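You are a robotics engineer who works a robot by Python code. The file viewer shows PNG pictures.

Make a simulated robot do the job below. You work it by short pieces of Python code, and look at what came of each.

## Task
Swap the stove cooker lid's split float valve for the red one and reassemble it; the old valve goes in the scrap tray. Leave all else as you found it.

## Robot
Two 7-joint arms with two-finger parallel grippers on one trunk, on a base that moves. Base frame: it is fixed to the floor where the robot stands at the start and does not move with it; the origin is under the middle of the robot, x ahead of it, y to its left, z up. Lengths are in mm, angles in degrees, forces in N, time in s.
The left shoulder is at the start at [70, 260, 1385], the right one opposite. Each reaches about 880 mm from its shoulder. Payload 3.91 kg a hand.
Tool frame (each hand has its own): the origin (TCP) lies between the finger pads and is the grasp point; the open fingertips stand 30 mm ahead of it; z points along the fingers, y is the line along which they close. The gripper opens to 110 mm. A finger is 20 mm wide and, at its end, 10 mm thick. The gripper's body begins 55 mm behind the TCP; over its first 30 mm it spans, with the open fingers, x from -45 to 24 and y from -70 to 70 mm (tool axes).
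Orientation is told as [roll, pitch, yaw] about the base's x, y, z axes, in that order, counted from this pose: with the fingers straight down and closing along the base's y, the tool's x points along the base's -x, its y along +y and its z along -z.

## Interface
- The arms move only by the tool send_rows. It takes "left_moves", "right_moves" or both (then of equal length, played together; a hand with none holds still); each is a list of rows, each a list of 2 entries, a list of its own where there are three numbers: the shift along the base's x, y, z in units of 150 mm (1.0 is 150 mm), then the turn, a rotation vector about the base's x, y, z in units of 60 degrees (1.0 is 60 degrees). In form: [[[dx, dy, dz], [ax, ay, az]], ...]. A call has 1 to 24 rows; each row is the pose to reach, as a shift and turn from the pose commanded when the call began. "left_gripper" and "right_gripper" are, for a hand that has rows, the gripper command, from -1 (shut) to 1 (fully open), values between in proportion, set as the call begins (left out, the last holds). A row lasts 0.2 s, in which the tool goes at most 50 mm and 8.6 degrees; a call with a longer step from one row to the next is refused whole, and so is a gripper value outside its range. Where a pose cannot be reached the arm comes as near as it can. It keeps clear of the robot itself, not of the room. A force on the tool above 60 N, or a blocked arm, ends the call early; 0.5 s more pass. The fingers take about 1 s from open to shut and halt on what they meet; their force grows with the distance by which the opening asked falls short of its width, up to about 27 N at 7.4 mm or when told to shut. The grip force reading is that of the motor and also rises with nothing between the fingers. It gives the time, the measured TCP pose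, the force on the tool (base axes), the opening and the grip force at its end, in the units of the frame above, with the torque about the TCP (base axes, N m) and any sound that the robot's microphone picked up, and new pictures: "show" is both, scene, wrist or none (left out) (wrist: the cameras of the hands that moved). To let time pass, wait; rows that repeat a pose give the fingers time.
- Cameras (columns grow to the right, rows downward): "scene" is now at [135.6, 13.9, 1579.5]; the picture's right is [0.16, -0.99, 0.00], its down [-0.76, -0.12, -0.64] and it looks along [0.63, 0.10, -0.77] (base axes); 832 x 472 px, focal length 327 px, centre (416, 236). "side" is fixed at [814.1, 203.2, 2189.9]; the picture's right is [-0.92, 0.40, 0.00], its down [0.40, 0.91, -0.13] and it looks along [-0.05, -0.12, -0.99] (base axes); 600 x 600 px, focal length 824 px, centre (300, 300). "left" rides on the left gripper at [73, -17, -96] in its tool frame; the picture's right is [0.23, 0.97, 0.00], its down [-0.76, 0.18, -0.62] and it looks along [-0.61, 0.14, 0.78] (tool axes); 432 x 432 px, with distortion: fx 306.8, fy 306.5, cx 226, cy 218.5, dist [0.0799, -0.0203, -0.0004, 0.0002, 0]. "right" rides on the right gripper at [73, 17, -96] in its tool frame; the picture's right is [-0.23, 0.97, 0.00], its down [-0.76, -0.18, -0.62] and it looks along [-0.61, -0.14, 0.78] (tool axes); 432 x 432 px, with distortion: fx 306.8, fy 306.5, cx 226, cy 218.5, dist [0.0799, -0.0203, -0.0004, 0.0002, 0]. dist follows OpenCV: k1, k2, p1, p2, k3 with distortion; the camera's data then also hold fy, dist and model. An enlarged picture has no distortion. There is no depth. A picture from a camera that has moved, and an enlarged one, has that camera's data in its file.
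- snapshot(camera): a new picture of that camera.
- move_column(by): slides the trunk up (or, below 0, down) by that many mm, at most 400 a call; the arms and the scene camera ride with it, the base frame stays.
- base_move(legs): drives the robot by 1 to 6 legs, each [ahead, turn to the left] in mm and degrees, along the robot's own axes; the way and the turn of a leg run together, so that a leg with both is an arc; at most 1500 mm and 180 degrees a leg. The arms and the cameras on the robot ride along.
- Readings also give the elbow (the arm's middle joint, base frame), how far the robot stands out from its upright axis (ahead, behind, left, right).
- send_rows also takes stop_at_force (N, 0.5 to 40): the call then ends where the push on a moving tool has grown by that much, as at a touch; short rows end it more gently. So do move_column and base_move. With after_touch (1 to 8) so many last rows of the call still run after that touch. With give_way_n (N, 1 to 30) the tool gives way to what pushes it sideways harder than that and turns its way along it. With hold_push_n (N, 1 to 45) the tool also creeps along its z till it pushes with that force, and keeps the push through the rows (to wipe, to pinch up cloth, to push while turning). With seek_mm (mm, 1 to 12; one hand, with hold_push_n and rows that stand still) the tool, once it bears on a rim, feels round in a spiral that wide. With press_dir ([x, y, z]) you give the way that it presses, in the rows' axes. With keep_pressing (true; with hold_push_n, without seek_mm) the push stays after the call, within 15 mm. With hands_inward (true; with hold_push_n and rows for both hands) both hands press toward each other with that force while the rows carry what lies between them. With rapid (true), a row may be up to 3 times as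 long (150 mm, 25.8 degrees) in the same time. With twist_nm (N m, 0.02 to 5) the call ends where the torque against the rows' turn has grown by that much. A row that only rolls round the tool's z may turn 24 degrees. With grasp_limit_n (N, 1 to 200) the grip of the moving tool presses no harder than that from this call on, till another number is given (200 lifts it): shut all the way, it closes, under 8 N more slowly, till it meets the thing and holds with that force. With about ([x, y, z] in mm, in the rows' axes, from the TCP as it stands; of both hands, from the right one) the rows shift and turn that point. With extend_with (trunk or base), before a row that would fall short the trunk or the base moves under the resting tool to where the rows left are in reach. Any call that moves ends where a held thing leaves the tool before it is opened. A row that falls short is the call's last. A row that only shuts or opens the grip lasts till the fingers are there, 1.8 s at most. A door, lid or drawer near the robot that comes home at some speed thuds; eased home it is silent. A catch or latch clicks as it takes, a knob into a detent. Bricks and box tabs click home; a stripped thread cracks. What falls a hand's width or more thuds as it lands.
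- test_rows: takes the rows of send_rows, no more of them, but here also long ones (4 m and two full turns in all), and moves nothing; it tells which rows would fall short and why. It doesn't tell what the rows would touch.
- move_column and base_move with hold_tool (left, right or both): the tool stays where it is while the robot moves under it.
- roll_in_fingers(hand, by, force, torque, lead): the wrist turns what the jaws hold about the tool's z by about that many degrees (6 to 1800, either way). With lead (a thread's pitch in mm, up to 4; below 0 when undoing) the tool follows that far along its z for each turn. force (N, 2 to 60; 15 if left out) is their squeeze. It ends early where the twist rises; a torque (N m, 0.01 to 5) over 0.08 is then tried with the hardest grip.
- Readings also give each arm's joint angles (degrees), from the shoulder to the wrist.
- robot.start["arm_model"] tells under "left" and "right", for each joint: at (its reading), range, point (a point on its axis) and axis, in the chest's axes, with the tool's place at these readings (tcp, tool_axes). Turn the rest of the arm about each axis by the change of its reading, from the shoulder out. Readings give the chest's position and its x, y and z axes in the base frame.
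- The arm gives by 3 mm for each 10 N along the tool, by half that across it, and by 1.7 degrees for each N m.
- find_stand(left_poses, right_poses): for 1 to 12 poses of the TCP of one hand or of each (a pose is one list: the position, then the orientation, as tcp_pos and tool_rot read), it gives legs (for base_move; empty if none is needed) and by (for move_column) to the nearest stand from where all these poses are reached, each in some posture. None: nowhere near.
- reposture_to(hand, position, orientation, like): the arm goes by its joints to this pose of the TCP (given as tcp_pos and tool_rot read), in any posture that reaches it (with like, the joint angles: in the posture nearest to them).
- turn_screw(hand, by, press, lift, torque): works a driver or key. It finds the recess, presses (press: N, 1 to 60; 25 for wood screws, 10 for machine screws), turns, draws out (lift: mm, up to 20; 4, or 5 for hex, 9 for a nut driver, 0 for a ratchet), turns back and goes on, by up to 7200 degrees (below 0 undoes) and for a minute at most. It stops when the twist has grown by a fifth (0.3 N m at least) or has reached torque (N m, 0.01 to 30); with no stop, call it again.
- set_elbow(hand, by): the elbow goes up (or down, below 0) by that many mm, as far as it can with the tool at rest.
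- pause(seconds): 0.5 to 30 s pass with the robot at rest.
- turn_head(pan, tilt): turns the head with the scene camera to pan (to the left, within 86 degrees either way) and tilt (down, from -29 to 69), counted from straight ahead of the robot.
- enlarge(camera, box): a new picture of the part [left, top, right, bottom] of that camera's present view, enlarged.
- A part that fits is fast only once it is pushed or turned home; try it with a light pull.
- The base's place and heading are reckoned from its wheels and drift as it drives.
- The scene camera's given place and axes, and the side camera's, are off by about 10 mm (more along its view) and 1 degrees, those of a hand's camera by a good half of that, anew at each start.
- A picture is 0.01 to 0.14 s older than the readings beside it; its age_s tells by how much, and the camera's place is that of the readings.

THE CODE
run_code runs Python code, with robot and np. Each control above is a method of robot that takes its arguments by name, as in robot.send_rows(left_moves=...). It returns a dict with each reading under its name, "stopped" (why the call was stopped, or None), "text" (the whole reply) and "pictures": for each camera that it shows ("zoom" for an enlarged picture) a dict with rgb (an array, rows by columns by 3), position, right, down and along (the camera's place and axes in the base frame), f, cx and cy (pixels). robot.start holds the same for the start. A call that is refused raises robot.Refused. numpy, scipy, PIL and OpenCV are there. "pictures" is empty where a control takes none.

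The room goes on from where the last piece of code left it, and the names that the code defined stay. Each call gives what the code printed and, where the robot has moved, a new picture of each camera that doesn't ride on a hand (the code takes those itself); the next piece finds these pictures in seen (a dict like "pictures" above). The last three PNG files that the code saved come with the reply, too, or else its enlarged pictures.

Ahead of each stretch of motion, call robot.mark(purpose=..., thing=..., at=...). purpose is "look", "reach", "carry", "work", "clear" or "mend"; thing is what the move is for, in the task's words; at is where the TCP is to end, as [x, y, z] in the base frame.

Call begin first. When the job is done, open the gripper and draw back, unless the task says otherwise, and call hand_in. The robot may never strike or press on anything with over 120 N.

Request:
begin()

```text
The code runs in /workdir/runs/start0.
t: 0.0
left_tcp_pos: [557.8, 301.4, 1175.0]
left_tool_rot: [0.0, 0.0, -0.1]
left_wrist_force: [-0.1, -0.1, 0.5]
left_wrist_torque: [-0.03, 0.03, -0.02]
left_gripper_width: 110.0
left_grip_force: 0.1
left_joint angles: [104.9, 36.6, -104.8, 92.7, -83.6, 11.7, 145.2]
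left_elbow: [382.7, 461.5, 1461.4]
right_tcp_pos: [578.1, -256.9, 1169.2]
right_tool_rot: [0.0, 0.0, 0.0]
right_wrist_force: [-0.6, -0.4, 0.5]
right_wrist_torque: [0.0, -0.03, -0.01]
right_gripper_width: 109.9
right_grip_force: 0.0
right_joint angles: [118.2, -23.5, 135.2, 91.8, 56.2, 24.7, -155.4]
right_elbow: [392.7, -129.9, 1534.0]
trunk travel left (down, up): [-895.0, 45.0]
robot x, y, heading: [-0.6, 1.2, 0.3]
stands out: [629.0, 284.0, 539.0, 335.0]
chest position: [1.1, 0.2, 1384.5]
chest axes: [[1.0, 0.0, -0.0002], [0.0, 1.0, -0.0001], [0.0002, 0.0001, 1.0]]
head pan, tilt: [9.2, 50.3]
at 0 s; pictures: scene, side
```

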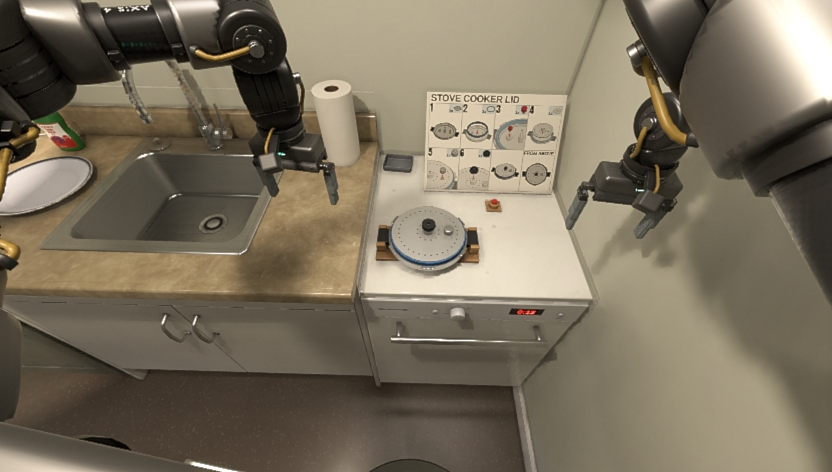

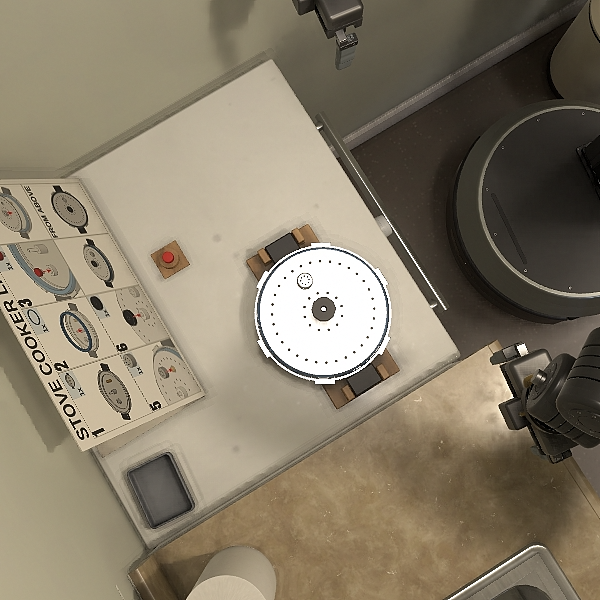

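```python
from PIL import Image
def save(p,name): Image.fromarray(p['rgb']).save(name)
r=robot.enlarge(camera='scene',box=[415,85,575,200]); save(r['pictures']['zoom'],'a.png'); print(r['text'])
r=robot.enlarge(camera='scene',box=[365,185,515,285]); save(r['pictures']['zoom'],'b.png')
r=robot.enlarge(camera='side',box=[230,215,420,415]); save(r['pictures']['zoom'],'c.png')
print(robot.start.keys())
print(robot.start['arm_model'])
```

```text
4.10 times; it has an f, cx and cy of its own
dict_keys(['stopped', 'text', 't', 'left_tcp_pos', 'left_tool_rot', 'left_wrist_force', 'left_wrist_torque', 'left_gripper_width', 'left_grip_force', 'left_joint angles', 'left_elbow', 'right_tcp_pos', 'right_tool_rot', 'right_wrist_force', 'right_wrist_torque', 'right_gripper_width', 'right_grip_force', 'right_joint angles', 'right_elbow', 'trunk travel left (down, up)', 'robot x, y, heading', 'stands out', 'chest position', 'chest axes', 'head pan, tilt', 'pictures', 'arm_model'])
{'left': {'at': [104.95, 36.61, -104.83, 92.73, -83.65, 11.67, 145.21], 'range': [[-66.0, 170.0], [-23.0, 147.0], [-147.0, 147.0], [2.0, 144.0], [-84.0, 84.0], [-115.0, 115.0], [-172.0, 172.0]], 'point': [[69.7, 187.6, 0.1], [69.7, 260.0, 0.1], [157.7, 327.7, 23.6], [382.5, 461.6, 75.5], [543.3, 292.5, 56.6], [556.2, 301.4, -19.3], [556.2, 301.4, -74.3]], 'axis': [[0.0, -1.0, -0.0001], [-0.2582, -0.0001, 0.9661], [-0.7755, -0.5964, -0.2073], [0.1021, 0.2056, -0.9733], [-0.8042, -0.5588, -0.2024], [-0.5706, 0.8212, 0.0], [0.0, 0.0, 1.0]], 'slides': [False, False, False, False, False, False, False], 'tcp': [556.2, 301.4, -209.3], 'tool_axes': [[-1.0, -0.0001, 0.0], [-0.0001, 1.0, 0.0], [0.0, 0.0, -1.0]]}, 'right': {'at': [118.18, -23.49, 135.2, 91.76, 56.17, 24.7, -155.38], 'range': [[-66.0, 170.0], [-23.0, 147.0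], [-147.0, 147.0], [2.0, 144.0], [-84.0, 84.0], [-115.0, 115.0], [-172.0, 172.0]], 'point': [[69.7, -187.9, 0.1], [69.7, -260.3, 0.1], [161.5, -215.1, 49.3], [393.6, -129.5, 148.8], [548.7, -270.5, 44.3], [578.2, -257.0, -26.1], [578.2, -257.0, -81.1]], 'axis': [[0.0, -1.0, -0.0001], [0.4725, 0.0001, -0.8813], [0.8083, 0.3986, 0.4334], [0.0836, 0.6509, -0.7546], [0.8258, 0.3786, 0.4181], [-0.4167, 0.909, 0.0], [0.0002, 0.0001, -1.0]], 'slides': [False, False, False, False, False, False, False], 'tcp': [578.2, -257.0, -216.1], 'tool_axes': [[-1.0, -0.0001, -0.0002], [-0.0001, 1.0, 0.0001], [0.0002, 0.0001, -1.0]]}}
at 0 s; pictures: a.png, b.png, c.png
```

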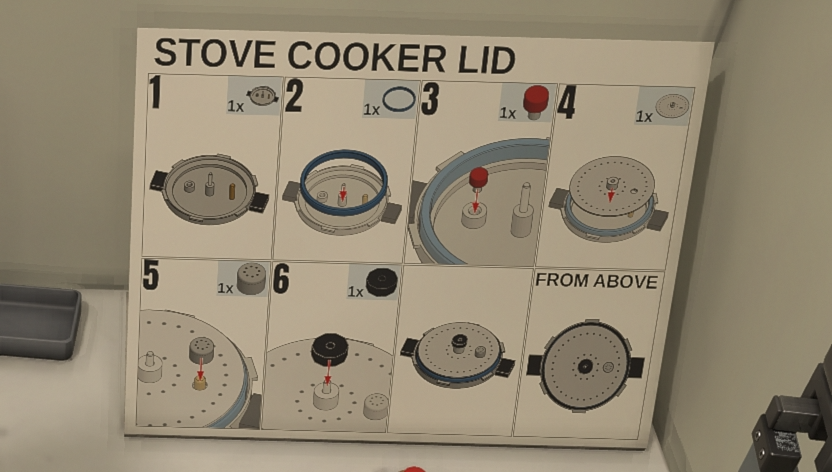

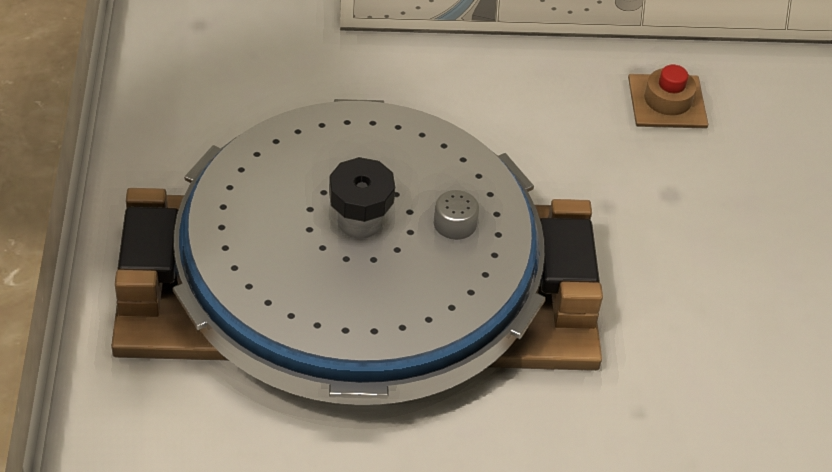

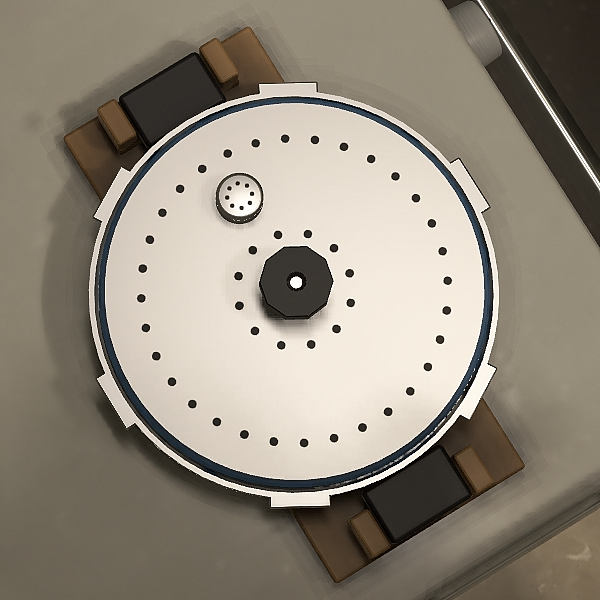

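```python
r=robot.enlarge(camera='scene',box=[422,100,502,150]); save(r['pictures']['zoom'],'a.png'); print(r['text'])
r=robot.enlarge(camera='scene',box=[490,100,570,150]); save(r['pictures']['zoom'],'b.png')
r=robot.enlarge(camera='scene',box=[420,145,500,195]); save(r['pictures']['zoom'],'c.png')
```

```text
9.44 times; it has an f, cx and cy of its own
at 0 s; pictures: a.png, b.png, c.png
```

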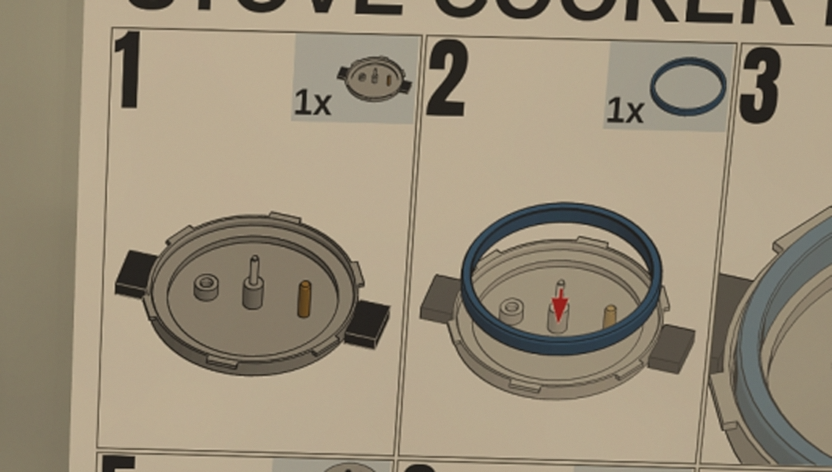

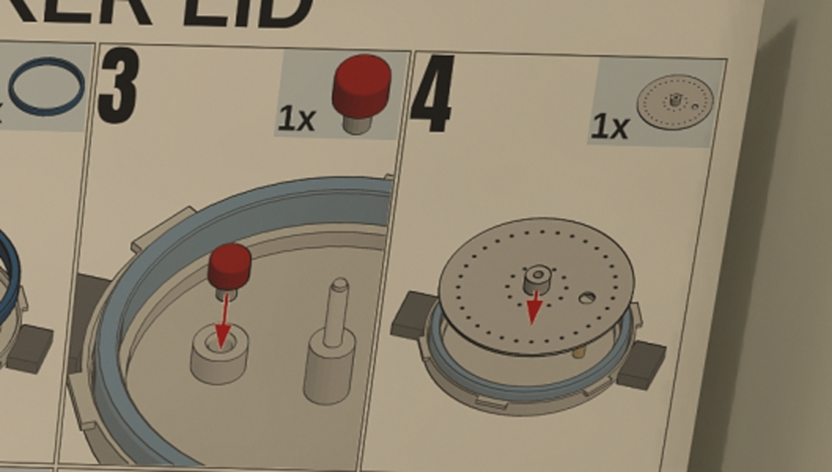

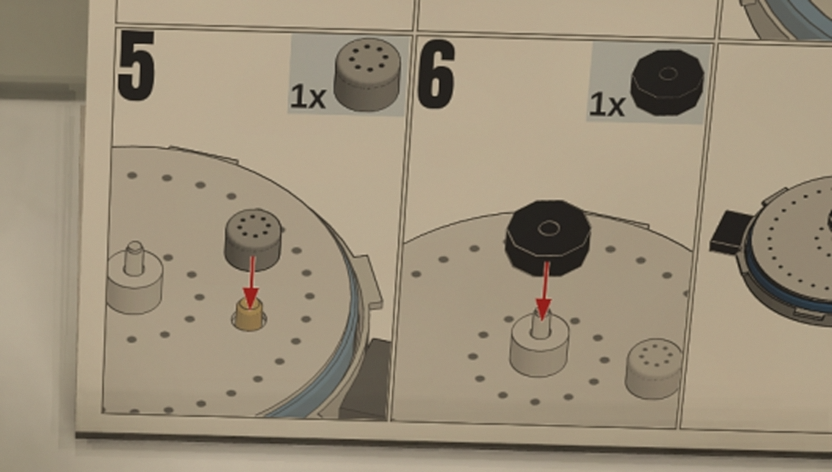

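```python
r=robot.enlarge(camera='scene',box=[485,145,565,195]); save(r['pictures']['zoom'],'a.png'); print(r['text'])
r=robot.enlarge(camera='side',box=[0,200,130,330]); save(r['pictures']['zoom'],'b.png')
r=robot.enlarge(camera='side',box=[120,210,220,310]); save(r['pictures']['zoom'],'c.png')
```

```text
9.44 times; it has an f, cx and cy of its own
at 0 s; pictures: a.png, b.png, c.png
```

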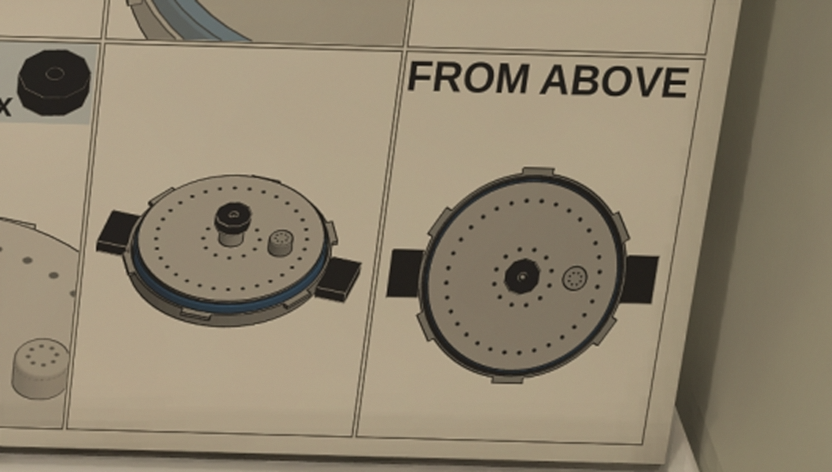

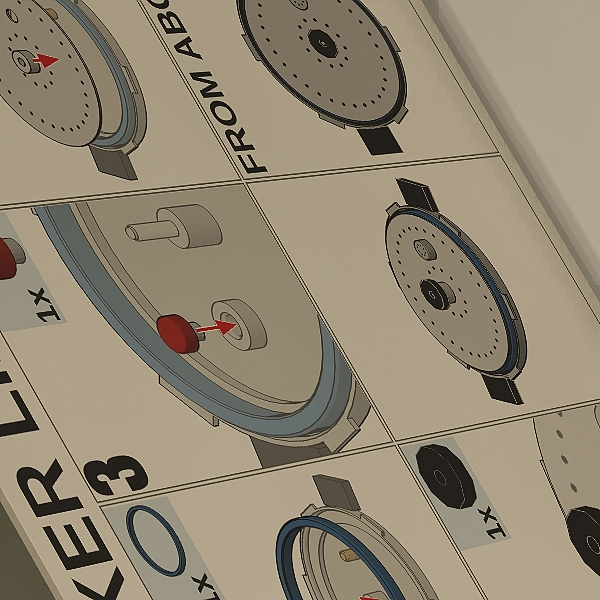

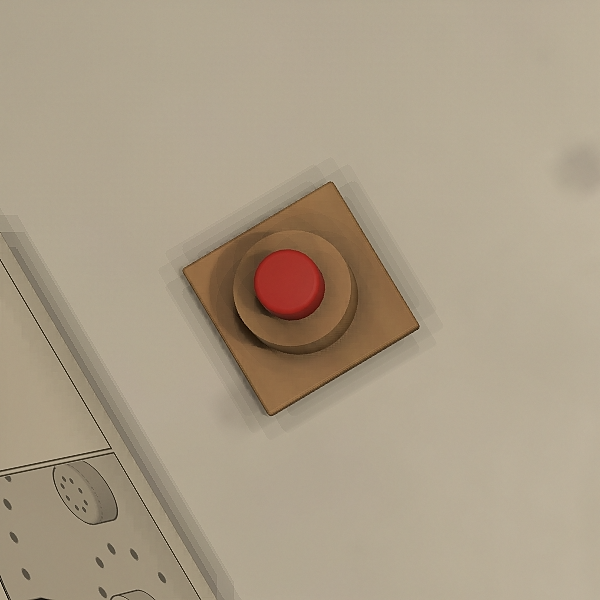

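```python
import cv2
from scipy.spatial.transform import Rotation as Rot
from scipy.optimize import least_squares
np.set_printoptions(precision=2,suppress=True,linewidth=160)
def ray(p,u,v):
    if 'dist' in p and p.get('dist') is not None:
        K=np.array([[p['f'],0,p['cx']],[0,p.get('fy',p['f']),p['cy']],[0,0,1]])
        x,y=cv2.undistortPoints(np.array([[[u,v]]],float),K,np.array(p['dist'],float))[0,0]
    else:
        x,y=(u-p['cx'])/p['f'],(v-p['cy'])/p['f']
    d=np.array(p['right'])*x+np.array(p['down'])*y+np.array(p['along'])
    return np.array(p['position'],float),d/np.linalg.norm(d)
def onz(p,u,v,z):
    o,d=ray(p,u,v); return o+d*(z-o[2])/d[2]
def tri(*rs):
    A=np.zeros((3,3));b=np.zeros(3)
    for o,d in rs:
        M=np.eye(3)-np.outer(d,d);A+=M;b+=M@o
    x=np.linalg.solve(A,b)
    return x,[float(np.linalg.norm(np.cross(x-o,d))) for o,d in rs]
def proj(p,X):
    X=np.array(X,float)-np.array(p['position'])
    x=X@np.array(p['right']);y=X@np.array(p['down']);z=X@np.array(p['along'])
    x=x/z;y=y/z
    if p.get('dist') is not None:
        k1,k2,p1,p2,k3=p['dist'];r2=x*x+y*y;g=1+k1*r2+k2*r2*r2
        x,y=x*g+2*p1*x*y+p2*(r2+2*x*x),y*g+p1*(r2+2*y*y)+2*p2*x*y
    return np.stack([p['cx']+p['f']*x,p['cy']+p.get('fy',p['f'])*y],-1)
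S0=robot.start['pictures']['scene'];D0=robot.start['pictures']['side']
for k,v in S0.items():
    if k!='rgb':print(k,v)
for k,v in D0.items():
    if k!='rgb':print(k,v)
zs=robot.enlarge(camera='scene',box=[365,185,515,285])['pictures']['zoom']
zd=robot.enlarge(camera='side',box=[230,215,420,415])['pictures']['zoom']
zr=robot.enlarge(camera='side',box=[120,210,220,310])['pictures']['zoom']
print({k:v for k,v in zs.items() if k!='rgb'})
print('knob',tri(ray(zs,362,181),ray(zd,296,282)))
print('cap',tri(ray(zs,457,204),ray(zd,239,195)))
print('red',tri(ray(zs,674,73),ray(zr,287,283)))
print('blockcorner',tri(ray(zs,708,126),ray(zr,332,181)))
print('blockcorner',tri(ray(zs,636,125),ray(zr,419,326)))
print('cradle corner',tri(ray(zs,601,363),ray(zd,250,27)))
print('cradle corner',tri(ray(zs,112,350),ray(zd,524,466)))
print('table corner',tri(ray(S0,593,298),ray(D0,272,60)))
print('table corner',tri(ray(S0,362,293),ray(D0,459,356)))
print('tray',tri(ray(S0,398,162),ray(D0,160,490)))
for n,t in (('l',robot.start['left_tcp_pos']),('r',robot.start['right_tcp_pos'])):
    t=np.array(t)
    print(n,proj(S0,[t+[0,60,-30],t+[0,-60,-30]]),proj(D0,[t+[0,60,-30],t+[0,-60,-30]]))
a=robot.snapshot(camera='left');b=robot.snapshot(camera='right')
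save(a['pictures']['left'],'a.png');save(b['pictures']['right'],'b.png')
print({k:v for k,v in a['pictures']['left'].items() if k!='rgb'})
```

```text
position [ 135.6   13.9 1579.5]
right [ 0.16 -0.99  0.  ]
down [-0.76 -0.12 -0.64]
along [ 0.63  0.1  -0.77]
f 327.0
cx 416.0
cy 236.0
age_s 0.021
position [ 814.1  203.2 2189.9]
right [-0.92  0.4   0.  ]
down [ 0.4   0.91 -0.13]
along [-0.05 -0.12 -0.99]
f 824.2
cx 300.0
cy 300.0
age_s 0.073
{'position': array([ 135.6,   13.9, 1579.5]), 'right': array([ 0.16, -0.99,  0.  ]), 'down': array([-0.76, -0.12, -0.64]), 'along': array([ 0.63,  0.1 , -0.77]), 'f': 1543.5, 'cx': 302.7, 'cy': 240.7, 'age_s': 0.021}
knob (array([720.22,  76.83, 925.29]), [2.7232590973626167, 2.7232590973627])
cap (array([727.39,  21.47, 907.43]), [2.245610874767164, 2.2456108747671437])
red (array([ 914.33, -111.16,  853.84]), [1.7799774528593792, 1.77997745285936])
blockcorner (array([ 893.5 , -138.68,  828.6 ]), [1.6719039809582537, 1.6719039809582599])
blockcorner (array([887.21, -90.89, 828.12]), [1.6274819404462595, 1.627481940446248])
cradle corner (array([678.67, -72.83, 838.23]), [2.516871588224516, 2.51687158822455])
cradle corner (array([641.31, 211.37, 839.41]), [2.125859009939704, 2.1258590099397465])
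table corner (array([ 617.51, -365.97,  829.86]), [3.4980058392164333, 3.498005839216406])
table corner (array([540.06, 227.44, 822.48]), [4.446507801964768, 4.446507801964758])
tray (array([1072.04,  231.66,  842.35]), [0.7840518146141274, 0.7840518146141161])
l [[274.18 191.93]
 [333.51 198.79]] [[538.54 441.19]
 [497.15 353.37]]
r [[568.76 220.15]
 [638.27 228.06]] [[340.96  59.67]
 [304.72 -17.7 ]]
{'position': array([ 484.2,  286. , 1269.8]), 'right': array([-0.23,  0.97, -0.  ]), 'down': array([0.76, 0.18, 0.62]), 'along': array([ 0.61,  0.14, -0.78]), 'f': 306.8, 'cx': 226.0, 'cy': 218.5, 'fy': 306.5, 'dist': array([ 0.08, -0.02, -0.  ,  0.  ,  0.  ]), 'model': 'radial', 'age_s': 0.032}
at 0 s; pictures: a.png, b.png
```

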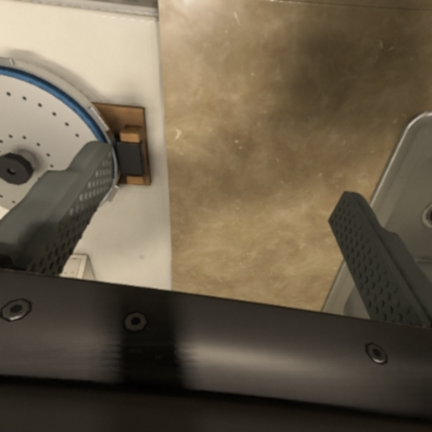

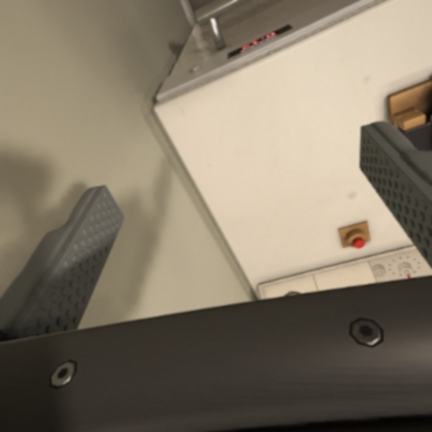

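```python
L=[[720,77,940,0,0,0],[720,77,1020,0,0,0],[712,132,900,0,0,0],[914,-111,872,0,0,0],[1072,232,900,0,0,0],[880,130,860,0,0,0]]
Rr=[[727,21,922,0,0,0],[720,77,922,0,0,0],[720,77,1000,0,0,0],[700,-180,1000,0,0,0],[780,-150,860,0,0,0]]
def fs(**k):
    try:
        r=robot.find_stand(**k);print(r['text'])
    except Exception as e: print('ERR',e)
fs(left_poses=L)
fs(left_poses=L,right_poses=Rr)
fs(left_poses=L[:3])
fs(right_poses=Rr)
m=robot.start['arm_model']['left'];P=np.array(m['point']);print(np.linalg.norm(P[3]-P[1]),np.linalg.norm(P[5]-P[3]),np.linalg.norm(P[4]-P[3]))
r=robot.enlarge(camera='side',box=[200,0,500,300]); save(r['pictures']['zoom'],'a.png')
r=robot.enlarge(camera='side',box=[100,425,220,545]); save(r['pictures']['zoom'],'b.png')
r=robot.enlarge(camera='scene',box=[390,200,470,260]); save(r['pictures']['zoom'],'c.png')
```

```text
legs: [[0.0, 33.7], [270.4, 0.0], [0.0, -93.7]]
by: -100.0
legs: None
by: None
legs: [[150.0, 0.0]]
by: -100.0
legs: [[150.0, 0.0], [0.0, 15.0]]
by: -100.0
379.69930207994855 254.60316180283394 234.11249432697946
at 0 s; pictures: scene, side, a.png, b.png, c.png
```

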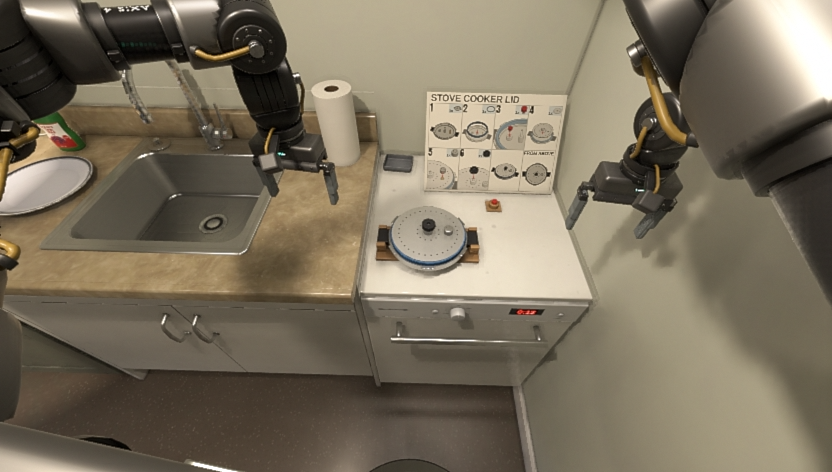

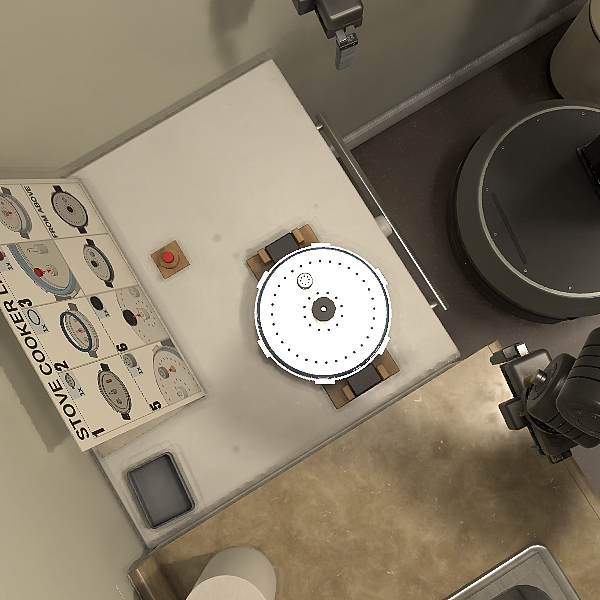

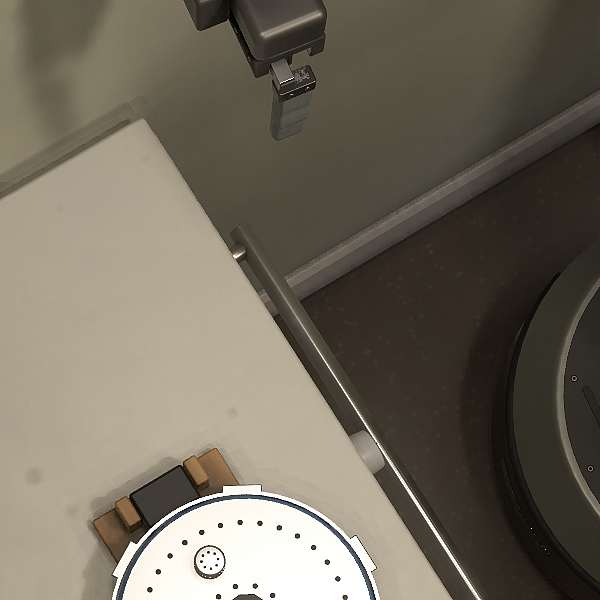

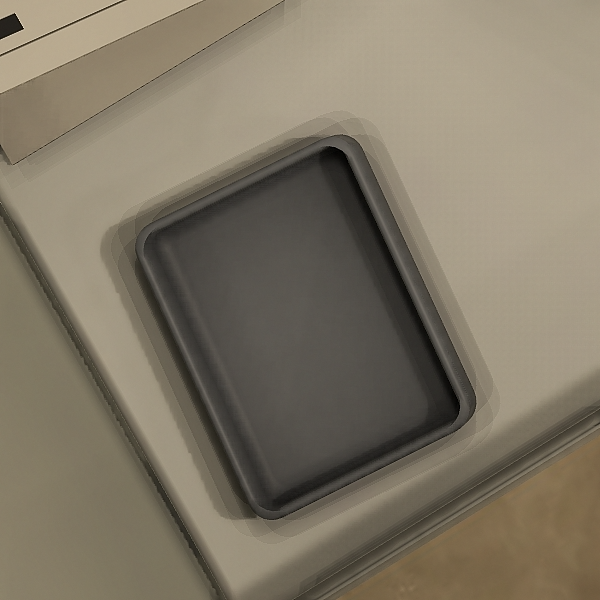

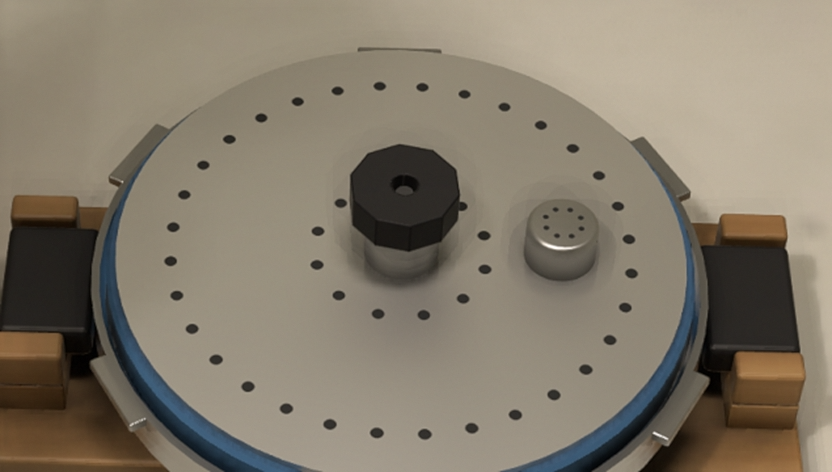

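```python
# base outline in side picture
for z in (50,150,250,350):
    print(z,[np.round(onz(D0,u,v,z)[:2]) for u,v in ((447,215),(470,145),(470,280),(540,320),(540,101))],[round(np.linalg.norm(onz(D0,u,v,z)[:2])) for u,v in ((447,215),(470,145),(470,280),(540,320),(540,101))])
print('handle',tri(ray(S0,545,343),ray(D0,319,115)),tri(ray(S0,391,339),ray(D0,447,307)))
print('door bottom',onz(S0,381,381,100),onz(S0,519,385,100))
print('counter edge',[onz(D0,u,v,850) for u,v in ((497,341),(590,500))])
print('wall at table',[onz(D0,u,v,828) for u,v in ((262,52),(65,168))])
print('skirting',[onz(D0,u,v,80) for u,v in ((345,137),(560,12))])
print('sheet',tri(ray(S0,424,191),ray(D0,204,395)),tri(ray(S0,427,92),ray(D0,82,450)),tri(ray(S0,551,194),ray(D0,79,177)))
print('roll',tri(ray(S0,331,89),ray(D0,225,600)))
r=robot.enlarge(camera='side',box=[400,60,600,360]); save(r['pictures']['zoom'],'a.png')
r=robot.enlarge(camera='scene',box=[300,270,620,472]); save(r['pictures']['zoom'],'b.png')
```

```text
50 [array([ 253., -104.]), array([ 115., -253.]), array([271.,  79.]), array([149., 248.]), array([-111., -288.])] [273, 278, 283, 289, 309]
150 [array([279., -89.]), array([ 147., -232.]), array([297.,  85.]), array([180., 246.]), array([ -68., -265.])] [293, 274, 309, 305, 273]
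250 [array([305., -75.]), array([ 180., -210.]), array([322.,  90.]), array([212., 244.]), array([ -25., -242.])] [314, 277, 335, 323, 243]
350 [array([331., -61.]), array([ 213., -189.]), array([348.,  96.]), array([243., 242.]), array([  19., -219.])] [337, 285, 361, 342, 220]
handle (array([ 554.73, -294.85,  658.21]), [0.055534578172018206, 0.055534578172079914]) (array([490.02, 143.5 , 672.53]), [0.06292118012104246, 0.06292118012110716])
door bottom [524.74 229.03 100.  ] [ 602.78 -355.93  100.  ]
counter edge [array([477.03, 233.9 , 850.  ]), array([450.98, 522.  , 850.  ])]
wall at table [array([ 627.9 , -383.31,  828.  ]), array([1017.15, -328.25,  828.  ])]
skirting [array([ 418.33, -399.8 ,   80.  ]), array([-257.31, -484.81,   80.  ])]
sheet (array([950.29, 119.44, 828.11]), [1.3374969471158993, 1.3374969471158535]) (array([1097.47,  136.97, 1095.61]), [1.5395886897600675, 1.5395886897600934]) (array([1000.8 , -302.49,  830.86]), [0.4228399848025329, 0.4228399848024701])
roll (array([ 990.74,  386.78, 1137.14]), [6.543180617360272, 6.5431806173603695])
at 0 s; pictures: a.png, b.png
```

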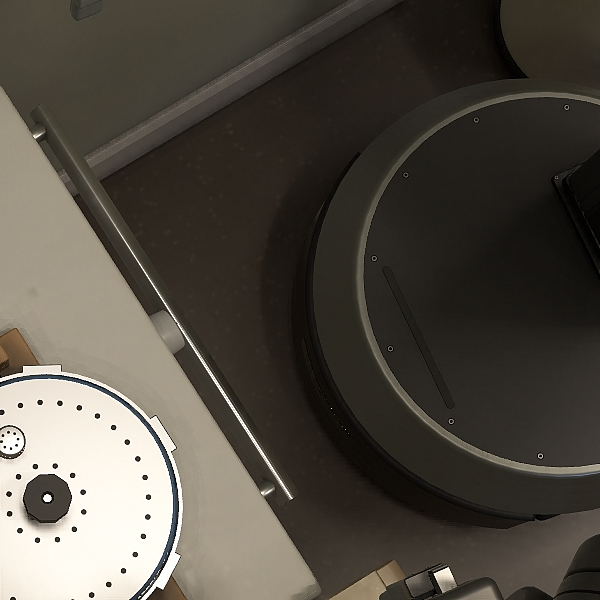

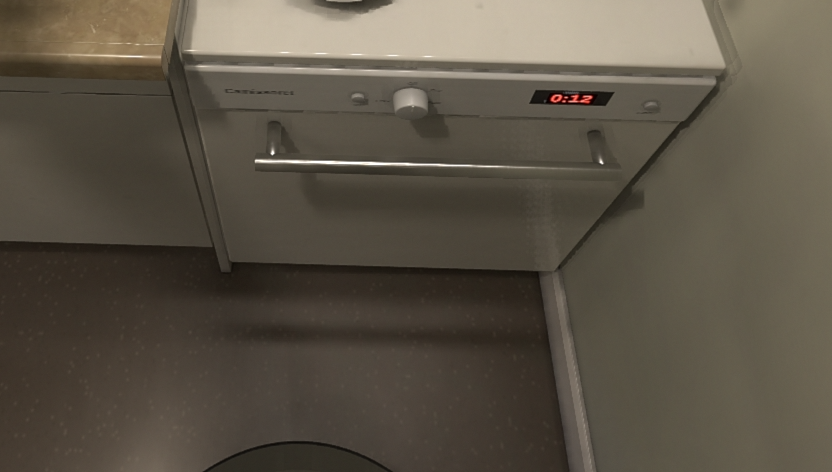

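```python
AM=robot.start['arm_model']
def fk(h,q,chest=(0,0,0),A=np.eye(3)):
    m=AM[h];R=np.eye(3);t=np.zeros(3);pts=[]
    for i in range(7):
        p=np.array(m['point'][i]);a=np.array(m['axis'][i]);a=a/np.linalg.norm(a)
        pts.append(R@p+t)
        Ri=Rot.from_rotvec(a*np.radians(q[i]-m['at'][i])).as_matrix()
        t=t+R@(p-Ri@p);R=R@Ri
    tcp=R@np.array(m['tcp'])+t;T=R@np.array(m['tool_axes']).T
    c=np.array(chest)
    return A@tcp+c,A@T,np.array(pts)@A.T+c
R0=np.diag([-1.,1,-1])
def Rtool(rpy): return Rot.from_euler('xyz',rpy,degrees=True).as_matrix()@R0
def ik(h,pos,rpy,q0,chest,head):
    A=Rot.from_euler('z',head,degrees=True).as_matrix();T=Rtool(rpy);rg=np.array(AM[h]['range'])
    q0=np.clip(q0,rg[:,0]+.5,rg[:,1]-.5)
    def f(q):
        p,R,_=fk(h,q,chest,A)
        return np.r_[p-pos,5*np.degrees(Rot.from_matrix(R@T.T).as_rotvec()),0.01*(q-q0)]
    s=least_squares(f,q0,bounds=(rg[:,0],rg[:,1]))
    return s.x,np.linalg.norm(s.fun[:6]),fk(h,s.x,chest,A)[2][3]
for cz in (1235,1135):
  ch=(232,36,cz);print(cz)
  q=np.array(AM['left']['at'])
  for n,p,r in (('knob',(720,77,940),(0,0,-45)),('cap',(727,21,922),(0,0,-45)),('valve',(712,132,900),(0,0,-45)),('park',(860,180,860),(0,0,-45)),('plate',(690,400,885),(0,0,-45)),('tray',(1045,232,865),(0,-40,0))):
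    q1,e,el=ik('left',np.array(p),r,q,ch,2.3);print(n,q1.round(),round(e,1),el.round())
  q=np.array(AM['right']['at'])
  for n,p,r in (('red',(914,-111,872),(0,0,30)),('sock',(712,132,900),(0,0,45))):
    q1,e,el=ik('right',np.array(p),r,q,ch,2.3);print(n,q1.round(),round(e,1),el.round())
```

```text
1235
knob [  96.    2. -105.   93.  -75.    5.  133.] 0.0 [ 670.  300. 1264.]
cap [  94.   -7. -107.   82.  -73.    6.  131.] 0.0 [ 666.  240. 1252.]
valve [  91.   10. -107.   99.  -73.   -1.  131.] 0.0 [ 667.  351. 1235.]
park [  91.    1. -125.   55.  -60.   20.  102.] 0.0 [ 671.  297. 1221.]
plate [  93.   48. -113.  108.  -69.   -5.  102.] 0.0 [ 555.  571. 1237.]
tray [  80.    0. -123.   27.  -31.   -1.  130.] 0.0 [ 662.  289. 1152.]
red [  94.  -16.  144.   47.   48.   36. -161.] 0.0 [ 678. -119. 1233.]
sock [  78.  -23.  147.    2.   84.   54. -116.] 99.2 [ 647.  -75. 1133.]
1135
knob [106.   3. -99.  95. -80.  15. 134.] 0.0 [ 658.  305. 1234.]
cap [ 104.   -6. -101.   85.  -79.   15.  133.] 0.0 [ 657.  247. 1222.]
valve [ 102.   12. -101.  103.  -79.    9.  134.] 0.0 [ 659.  359. 1206.]
park [ 100.    4. -120.   62.  -69.   22.  102.] 0.0 [ 667.  313. 1188.]
plate [ 104.   50. -108.  114.  -80.    5.  106.] 0.0 [ 542.  579. 1190.]
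tray [  91.    7. -117.   43.  -41.   -6.  131.] 0.0 [ 670.  330. 1130.]
red [ 105.  -18.  144.   54.   55.   39. -160.] 0.0 [ 668. -110. 1207.]
sock [  85.  -23.  147.    2.   84.   51. -116.] 128.2 [ 658.  -75. 1080.]
at 0 s; pictures: none, as the robot has not moved
```

```python
for ch,hd in (((232,36,1185),2.3),((232,36,1185),7.5),((232,25,1185),12)):
  print(ch,hd)
  for j3 in (80,100,120):
    q=np.array([95,0,j3,80,70,10,-150.])
    for n,p,r in (('red',(914,-111,872),(0,0,45)),('sock',(712,132,900),(0,0,60))):
        q1,e,el=ik('right',np.array(p),r,q,ch,hd);print(' ',j3,n,q1.round(),round(e,1),el.round())
  q=np.array(AM['left']['at'])
  for n,p,r in (('knob',(720,77,940),(0,0,-70)),('cap',(727,21,922),(0,0,-70)),('tray',(1050,232,865),(0,-40,0))):
    q1,e,el=ik('left',np.array(p),r,q,ch,hd);print('  L',n,q1.round(),round(e,1),el.round())
```

```text
(232, 36, 1185) 2.3
  80 red [  90.  -18.  111.   33.   78.   17. -150.] 0.0 [ 677. -118. 1173.]
  80 sock [  81.  -23.  147.    2.   84.   53. -131.] 111.3 [ 653.  -75. 1106.]
  100 red [  92.  -18.  118.   38.   74.   22. -155.] 0.0 [ 676. -114. 1182.]
  100 sock [  81.  -23.  147.    2.   84.   53. -131.] 111.3 [ 653.  -75. 1106.]
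  120 red [  94.  -19.  124.   42.   69.   27. -160.] 0.0 [ 675. -111. 1191.]
  120 sock [  81.  -23.  147.    2.   84.   53. -131.] 111.3 [ 653.  -75. 1106.]
  L knob [ 102.    3. -104.   95.  -75.   11.  110.] 0.0 [ 664.  302. 1258.]
  L cap [ 101.   -6. -107.   85.  -73.   13.  109.] 0.0 [ 661.  242. 1247.]
  L tray [  86.    3. -120.   34.  -36.   -3.  130.] 0.0 [ 668.  307. 1141.]
(232, 36, 1185) 7.5
  80 red [  89.  -20.  100.   48.   81.    6. -156.] 0.0 [ 685.  -66. 1171.]
  80 sock [  81.  -23.  147.    2.   84.   57. -126.] 103.6 [ 662.  -37. 1105.]
  100 red [  92.  -20.  109.   52.   76.   13. -161.] 0.0 [ 685.  -66. 1185.]
  100 sock [  81.  -23.  147.    2.   84.   57. -126.] 103.6 [ 662.  -37. 1105.]
  120 red [  94.  -19.  118.   55.   71.   18. -165.] 0.0 [ 686.  -68. 1199.]
  120 sock [  81.  -23.  147.    2.   84.   57. -126.] 103.6 [ 662.  -37. 1105.]
  L knob [ 103.   -4. -105.   89.  -74.   13.  105.] 0.0 [ 639.  294. 1261.]
  L cap [ 102.  -14. -109.   78.  -71.   16.  105.] 0.0 [ 635.  233. 1250.]
  L tray [ 72.  -9. -34.  11. -19. -38.  40.] 0.1 [ 635.  277. 1094.]
(232, 25, 1185) 12
  80 red [  88.  -20.   97.   58.   82.    3. -161.] 0.0 [ 692.  -42. 1169.]
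  80 sock [  81.  -23.  147.    2.   84.   59. -121.] 105.1 [ 666.  -14. 1104.]
  100 red [  92.  -19.  107.   61.   77.    9. -165.] 0.0 [ 693.  -43. 1187.]
  100 sock [  81.  -23.  147.    2.   84.   59. -121.] 105.1 [ 666.  -14. 1104.]
  120 red [  95.  -19.  115.   63.   71.   15. -169.] 0.0 [ 694.  -46. 1204.]
  120 sock [  81.  -23.  147.    2.   84.   59. -121.] 105.1 [ 666.  -14. 1104.]
  L knob [ 104.   -9. -107.   84.  -72.   15.  101.] 0.0 [ 617.  285. 1264.]
  L cap [ 103.  -18. -111.   73.  -69.   19.  101.] 0.0 [ 613.  223. 1253.]
  L tray [ 70. -16. -12.  10.  -0. -40.   9.] 14.6 [ 612.  261. 1090.]
at 0 s; pictures: none, as the robot has not moved
```

```python
for bx,by,hd in ((245,20,0),(243,30,-6),(243,30,-10),(241,45,-14)):
 for cz in (1185,1115):
  ch=(bx,by,cz);print(ch,hd)
  for n,p,yw in (('red',(914,-111,872),-38),('tray',(1058,232,865),-10)):
    s=''
    for tl in (0,10,15,20,25,30,35):
        q=np.array([95,-5,-125,50,-55,20,120.])
        q1,e,el=ik('left',np.array(p),(0,-tl,yw),q,ch,hd);s+=f' t{tl}:e{e:.0f},j3={q1[2]:.0f},j4={q1[3]:.0f},j2={q1[1]:.0f}|'
    print('  ',n,s)
for p in ((430,-245,1169),(450,-230,1169),(430,-245,1100)):
    q1,e,el=ik('right',np.array(p),(0,0,-75),np.array(AM['right']['at']),(1,0,1384.5),0);print(p,q1.round(),round(e,1),fk('right',q1,(1,0,1384.5))[2][3:6].round().tolist())
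def rows_to(p0,r0,p1,r1,n):
    rv=np.degrees(Rot.from_matrix(Rtool(r1)@Rtool(r0).T).as_rotvec())
    return [[list((np.array(p1)-p0)*s/150),list(rv*s/60)] for s in np.linspace(0,1,n+1)[1:]]
for p in ((430,-245,1169),(450,-230,1169),(430,-215,1169)):
    t=robot.test_rows(right_moves=rows_to(np.array(robot.start['right_tcp_pos']),(0,0,0),p,(0,0,-75),10));print(t['text'],t.keys())
```

```text
(245, 20, 1185) 0
   red  t0:e71,j3=-138,j4=41,j2=-23| t10:e41,j3=-132,j4=38,j2=-23| t15:e25,j3=-129,j4=37,j2=-23| t20:e10,j3=-126,j4=35,j2=-23| t25:e0,j3=-123,j4=39,j2=-21| t30:e0,j3=-120,j4=48,j2=-16| t35:e0,j3=-119,j4=55,j2=-13|
   tray  t0:e77,j3=-147,j4=20,j2=-3| t10:e45,j3=-147,j4=17,j2=-3| t15:e30,j3=-147,j4=16,j2=-3| t20:e15,j3=-147,j4=15,j2=-3| t25:e1,j3=-147,j4=14,j2=-2| t30:e0,j3=-127,j4=27,j2=4| t35:e0,j3=-123,j4=40,j2=10|
(245, 20, 1115) 0
   red  t0:e67,j3=-140,j4=44,j2=-23| t10:e36,j3=-134,j4=42,j2=-23| t15:e21,j3=-130,j4=40,j2=-23| t20:e6,j3=-127,j4=39,j2=-23| t25:e0,j3=-119,j4=44,j2=-19| t30:e0,j3=-116,j4=53,j2=-15| t35:e0,j3=-115,j4=60,j2=-11|
   tray  t0:e74,j3=-147,j4=22,j2=-2| t10:e41,j3=-147,j4=20,j2=-3| t15:e25,j3=-147,j4=18,j2=-3| t20:e10,j3=-147,j4=17,j2=-3| t25:e0,j3=-139,j4=23,j2=0| t30:e0,j3=-124,j4=35,j2=7| t35:e0,j3=-121,j4=46,j2=12|
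(243, 30, 1185) -6
   red  t0:e44,j3=-147,j4=35,j2=-23| t10:e14,j3=-147,j4=36,j2=-23| t15:e0,j3=-138,j4=31,j2=-23| t20:e0,j3=-123,j4=40,j2=-17| t25:e0,j3=-120,j4=50,j2=-12| t30:e0,j3=-119,j4=57,j2=-8| t35:e0,j3=-118,j4=63,j2=-5|
   tray  t0:e58,j3=-147,j4=20,j2=3| t10:e26,j3=-147,j4=18,j2=3| t15:e11,j3=-147,j4=16,j2=3| t20:e0,j3=-141,j4=22,j2=5| t25:e0,j3=-125,j4=35,j2=12| t30:e0,j3=-123,j4=46,j2=17| t35:e0,j3=-122,j4=53,j2=21|
(243, 30, 1115) -6
   red  t0:e40,j3=-147,j4=38,j2=-23| t10:e9,j3=-147,j4=39,j2=-23| t15:e0,j3=-130,j4=33,j2=-22| t20:e0,j3=-120,j4=45,j2=-15| t25:e0,j3=-117,j4=54,j2=-10| t30:e0,j3=-115,j4=62,j2=-7| t35:e0,j3=-115,j4=67,j2=-4|
   tray  t0:e56,j3=-147,j4=23,j2=3| t10:e23,j3=-147,j4=20,j2=3| t15:e7,j3=-147,j4=19,j2=3| t20:e0,j3=-135,j4=27,j2=7| t25:e0,j3=-124,j4=40,j2=14| t30:e0,j3=-122,j4=51,j2=19| t35:e0,j3=-121,j4=58,j2=23|
(243, 30, 1185) -10
   red  t0:e26,j3=-147,j4=26,j2=-23| t10:e0,j3=-139,j4=29,j2=-20| t15:e0,j3=-124,j4=40,j2=-14| t20:e0,j3=-120,j4=51,j2=-9| t25:e0,j3=-119,j4=59,j2=-5| t30:e0,j3=-118,j4=65,j2=-2| t35:e0,j3=-118,j4=70,j2=1|
   tray  t0:e45,j3=-147,j4=21,j2=7| t10:e13,j3=-147,j4=18,j2=7| t15:e0,j3=-143,j4=24,j2=9| t20:e0,j3=-127,j4=35,j2=16| t25:e0,j3=-124,j4=46,j2=22| t30:e0,j3=-123,j4=54,j2=25| t35:e0,j3=-123,j4=61,j2=28|
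(243, 30, 1115) -10
   red  t0:e22,j3=-147,j4=29,j2=-23| t10:e0,j3=-134,j4=33,j2=-19| t15:e0,j3=-121,j4=44,j2=-12| t20:e0,j3=-118,j4=54,j2=-7| t25:e0,j3=-116,j4=62,j2=-4| t30:e0,j3=-115,j4=68,j2=-1| t35:e0,j3=-115,j4=74,j2=2|
   tray  t0:e44,j3=-147,j4=23,j2=8| t10:e10,j3=-147,j4=21,j2=7| t15:e0,j3=-140,j4=28,j2=11| t20:e0,j3=-126,j4=40,j2=18| t25:e0,j3=-123,j4=51,j2=23| t30:e0,j3=-122,j4=59,j2=27| t35:e0,j3=-122,j4=65,j2=30|
(241, 45, 1185) -14
   red  t0:e20,j3=-147,j4=25,j2=-21| t10:e0,j3=-132,j4=33,j2=-15| t15:e0,j3=-122,j4=45,j2=-9| t20:e0,j3=-120,j4=55,j2=-4| t25:e0,j3=-119,j4=62,j2=-1| t30:e0,j3=-119,j4=68,j2=2| t35:e0,j3=-119,j4=72,j2=4|
   tray  t0:e35,j3=-147,j4=21,j2=10| t10:e2,j3=-147,j4=18,j2=10| t15:e0,j3=-130,j4=32,j2=17| t20:e0,j3=-125,j4=45,j2=24| t25:e0,j3=-123,j4=54,j2=28| t30:e0,j3=-123,j4=61,j2=31| t35:e0,j3=-124,j4=66,j2=33|
(241, 45, 1115) -14
   red  t0:e16,j3=-147,j4=29,j2=-20| t10:e0,j3=-128,j4=37,j2=-14| t15:e0,j3=-120,j4=49,j2=-8| t20:e0,j3=-117,j4=58,j2=-3| t25:e0,j3=-116,j4=65,j2=0| t30:e0,j3=-116,j4=71,j2=3| t35:e0,j3=-116,j4=76,j2=5|
   tray  t0:e34,j3=-147,j4=24,j2=11| t10:e0,j3=-147,j4=25,j2=12| t15:e0,j3=-129,j4=36,j2=19| t20:e0,j3=-125,j4=49,j2=25| t25:e0,j3=-123,j4=58,j2=29| t30:e0,j3=-123,j4=64,j2=32| t35:e0,j3=-123,j4=70,j2=35|
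(430, -245, 1169) [ 132.  -23.  147.  128.   43.   12. -104.] 22.2 [[351.0, -128.0, 1604.0], [417.0, -275.0, 1435.0], [433.0, -271.0, 1359.0]]
(450, -230, 1169) [ 131.  -23.  147.  123.   45.   14. -100.] 30.9 [[355.0, -128.0, 1598.0], [438.0, -273.0, 1434.0], [456.0, -266.0, 1359.0]]
(430, -245, 1100) [ 121.  -23.  147.  125.   42.    2. -103.] 21.5 [[388.0, -128.0, 1545.0], [430.0, -274.0, 1367.0], [433.0, -270.0, 1289.0]]
right hand would fall short: row 3, 4, 5, 6, 7, 8, 9, 10 (row 3: the arm would meet the robot's body; short by 11.0 mm and 6.0 degrees; another posture of the arm reaches the last pose; with extend_with the robot looks for a place from which the rows are in reach) dict_keys(['stopped', 'text', 'right hand would fall short', 'pictures'])
right hand would fall short: row 3, 4, 5, 6, 7, 8, 9, 10 (row 3: the arm would meet the robot's body; short by 10.0 mm and 6.0 degrees; another posture of the arm reaches the last pose; with extend_with the robot looks for a place from which the rows are in reach) dict_keys(['stopped', 'text', 'right hand would fall short', 'pictures'])
right hand would fall short: row 2, 3, 4, 5, 6, 7, 8, 9, 10 (row 2: the arm would meet the robot's body; short by 4.0 mm and 2.0 degrees; another posture of the arm reaches the last pose; with extend_with the robot looks for a place from which the rows are in reach) dict_keys(['stopped', 'text', 'right hand would fall short', 'pictures'])
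at 0 s; pictures: scene, side
```

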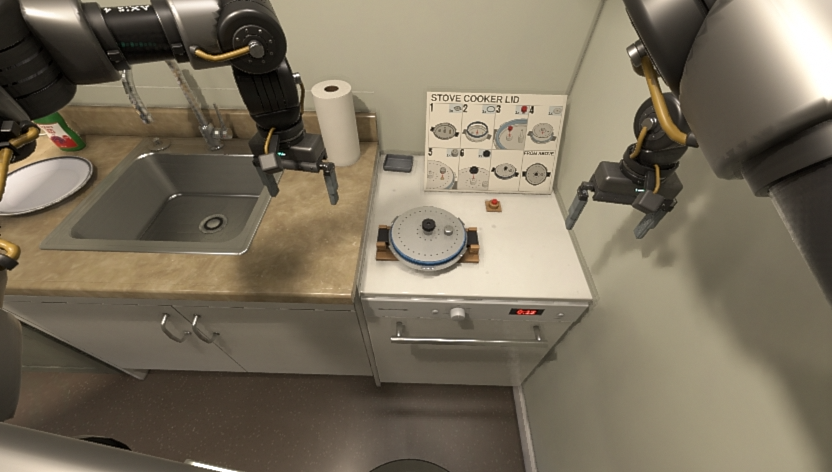

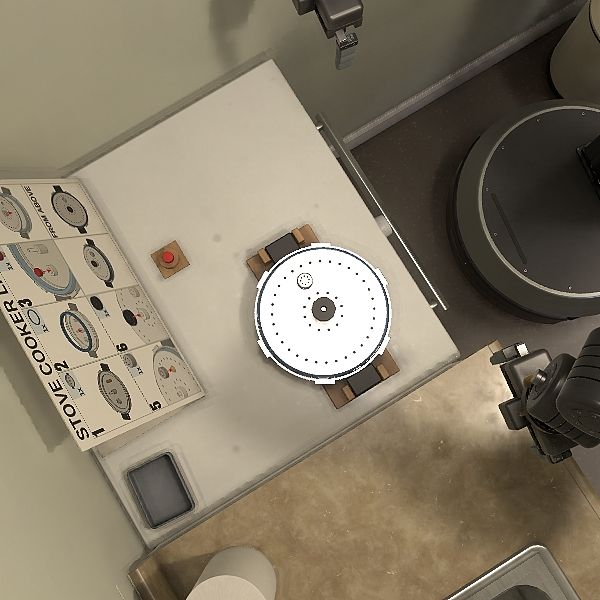

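```python
L0=robot.snapshot(camera='left')['pictures']['left'];RR0=robot.snapshot(camera='right')['pictures']['right']
zl0=robot.enlarge(camera='left',box=[0,50,200,250])['pictures']['zoom'];save(zl0,'a.png')
zr0=robot.enlarge(camera='right',box=[290,70,432,290])['pictures']['zoom'];save(zr0,'b.png')
zr1=robot.enlarge(camera='right',box=[60,60,290,320])['pictures']['zoom'];save(zr1,'c.png')
print(zl0['rgb'].shape,zl0['f'],zl0['cx'],zl0['cy'])
```

```text
(432, 432, 3) 674.7 480.5 362.6
at 0 s; pictures: a.png, b.png, c.png
```

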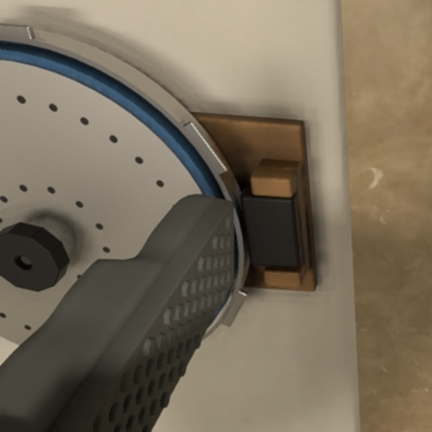

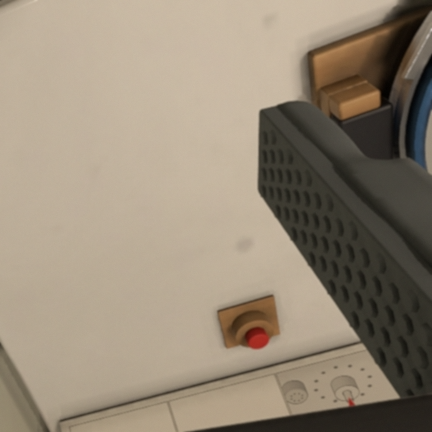

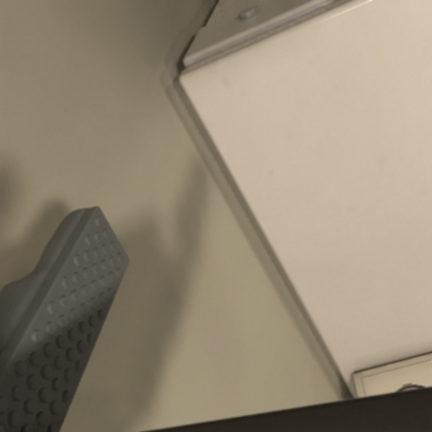

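```python
zs1=robot.enlarge(camera='scene',box=[240,125,360,215])['pictures']['zoom'];save(zs1,'a.png')
zs2=robot.enlarge(camera='scene',box=[550,155,700,315])['pictures']['zoom'];save(zs2,'b.png')
zd1=robot.enlarge(camera='side',box=[255,0,365,110])['pictures']['zoom'];save(zd1,'c.png')
```

```text
at 0 s; pictures: a.png, b.png, c.png
```

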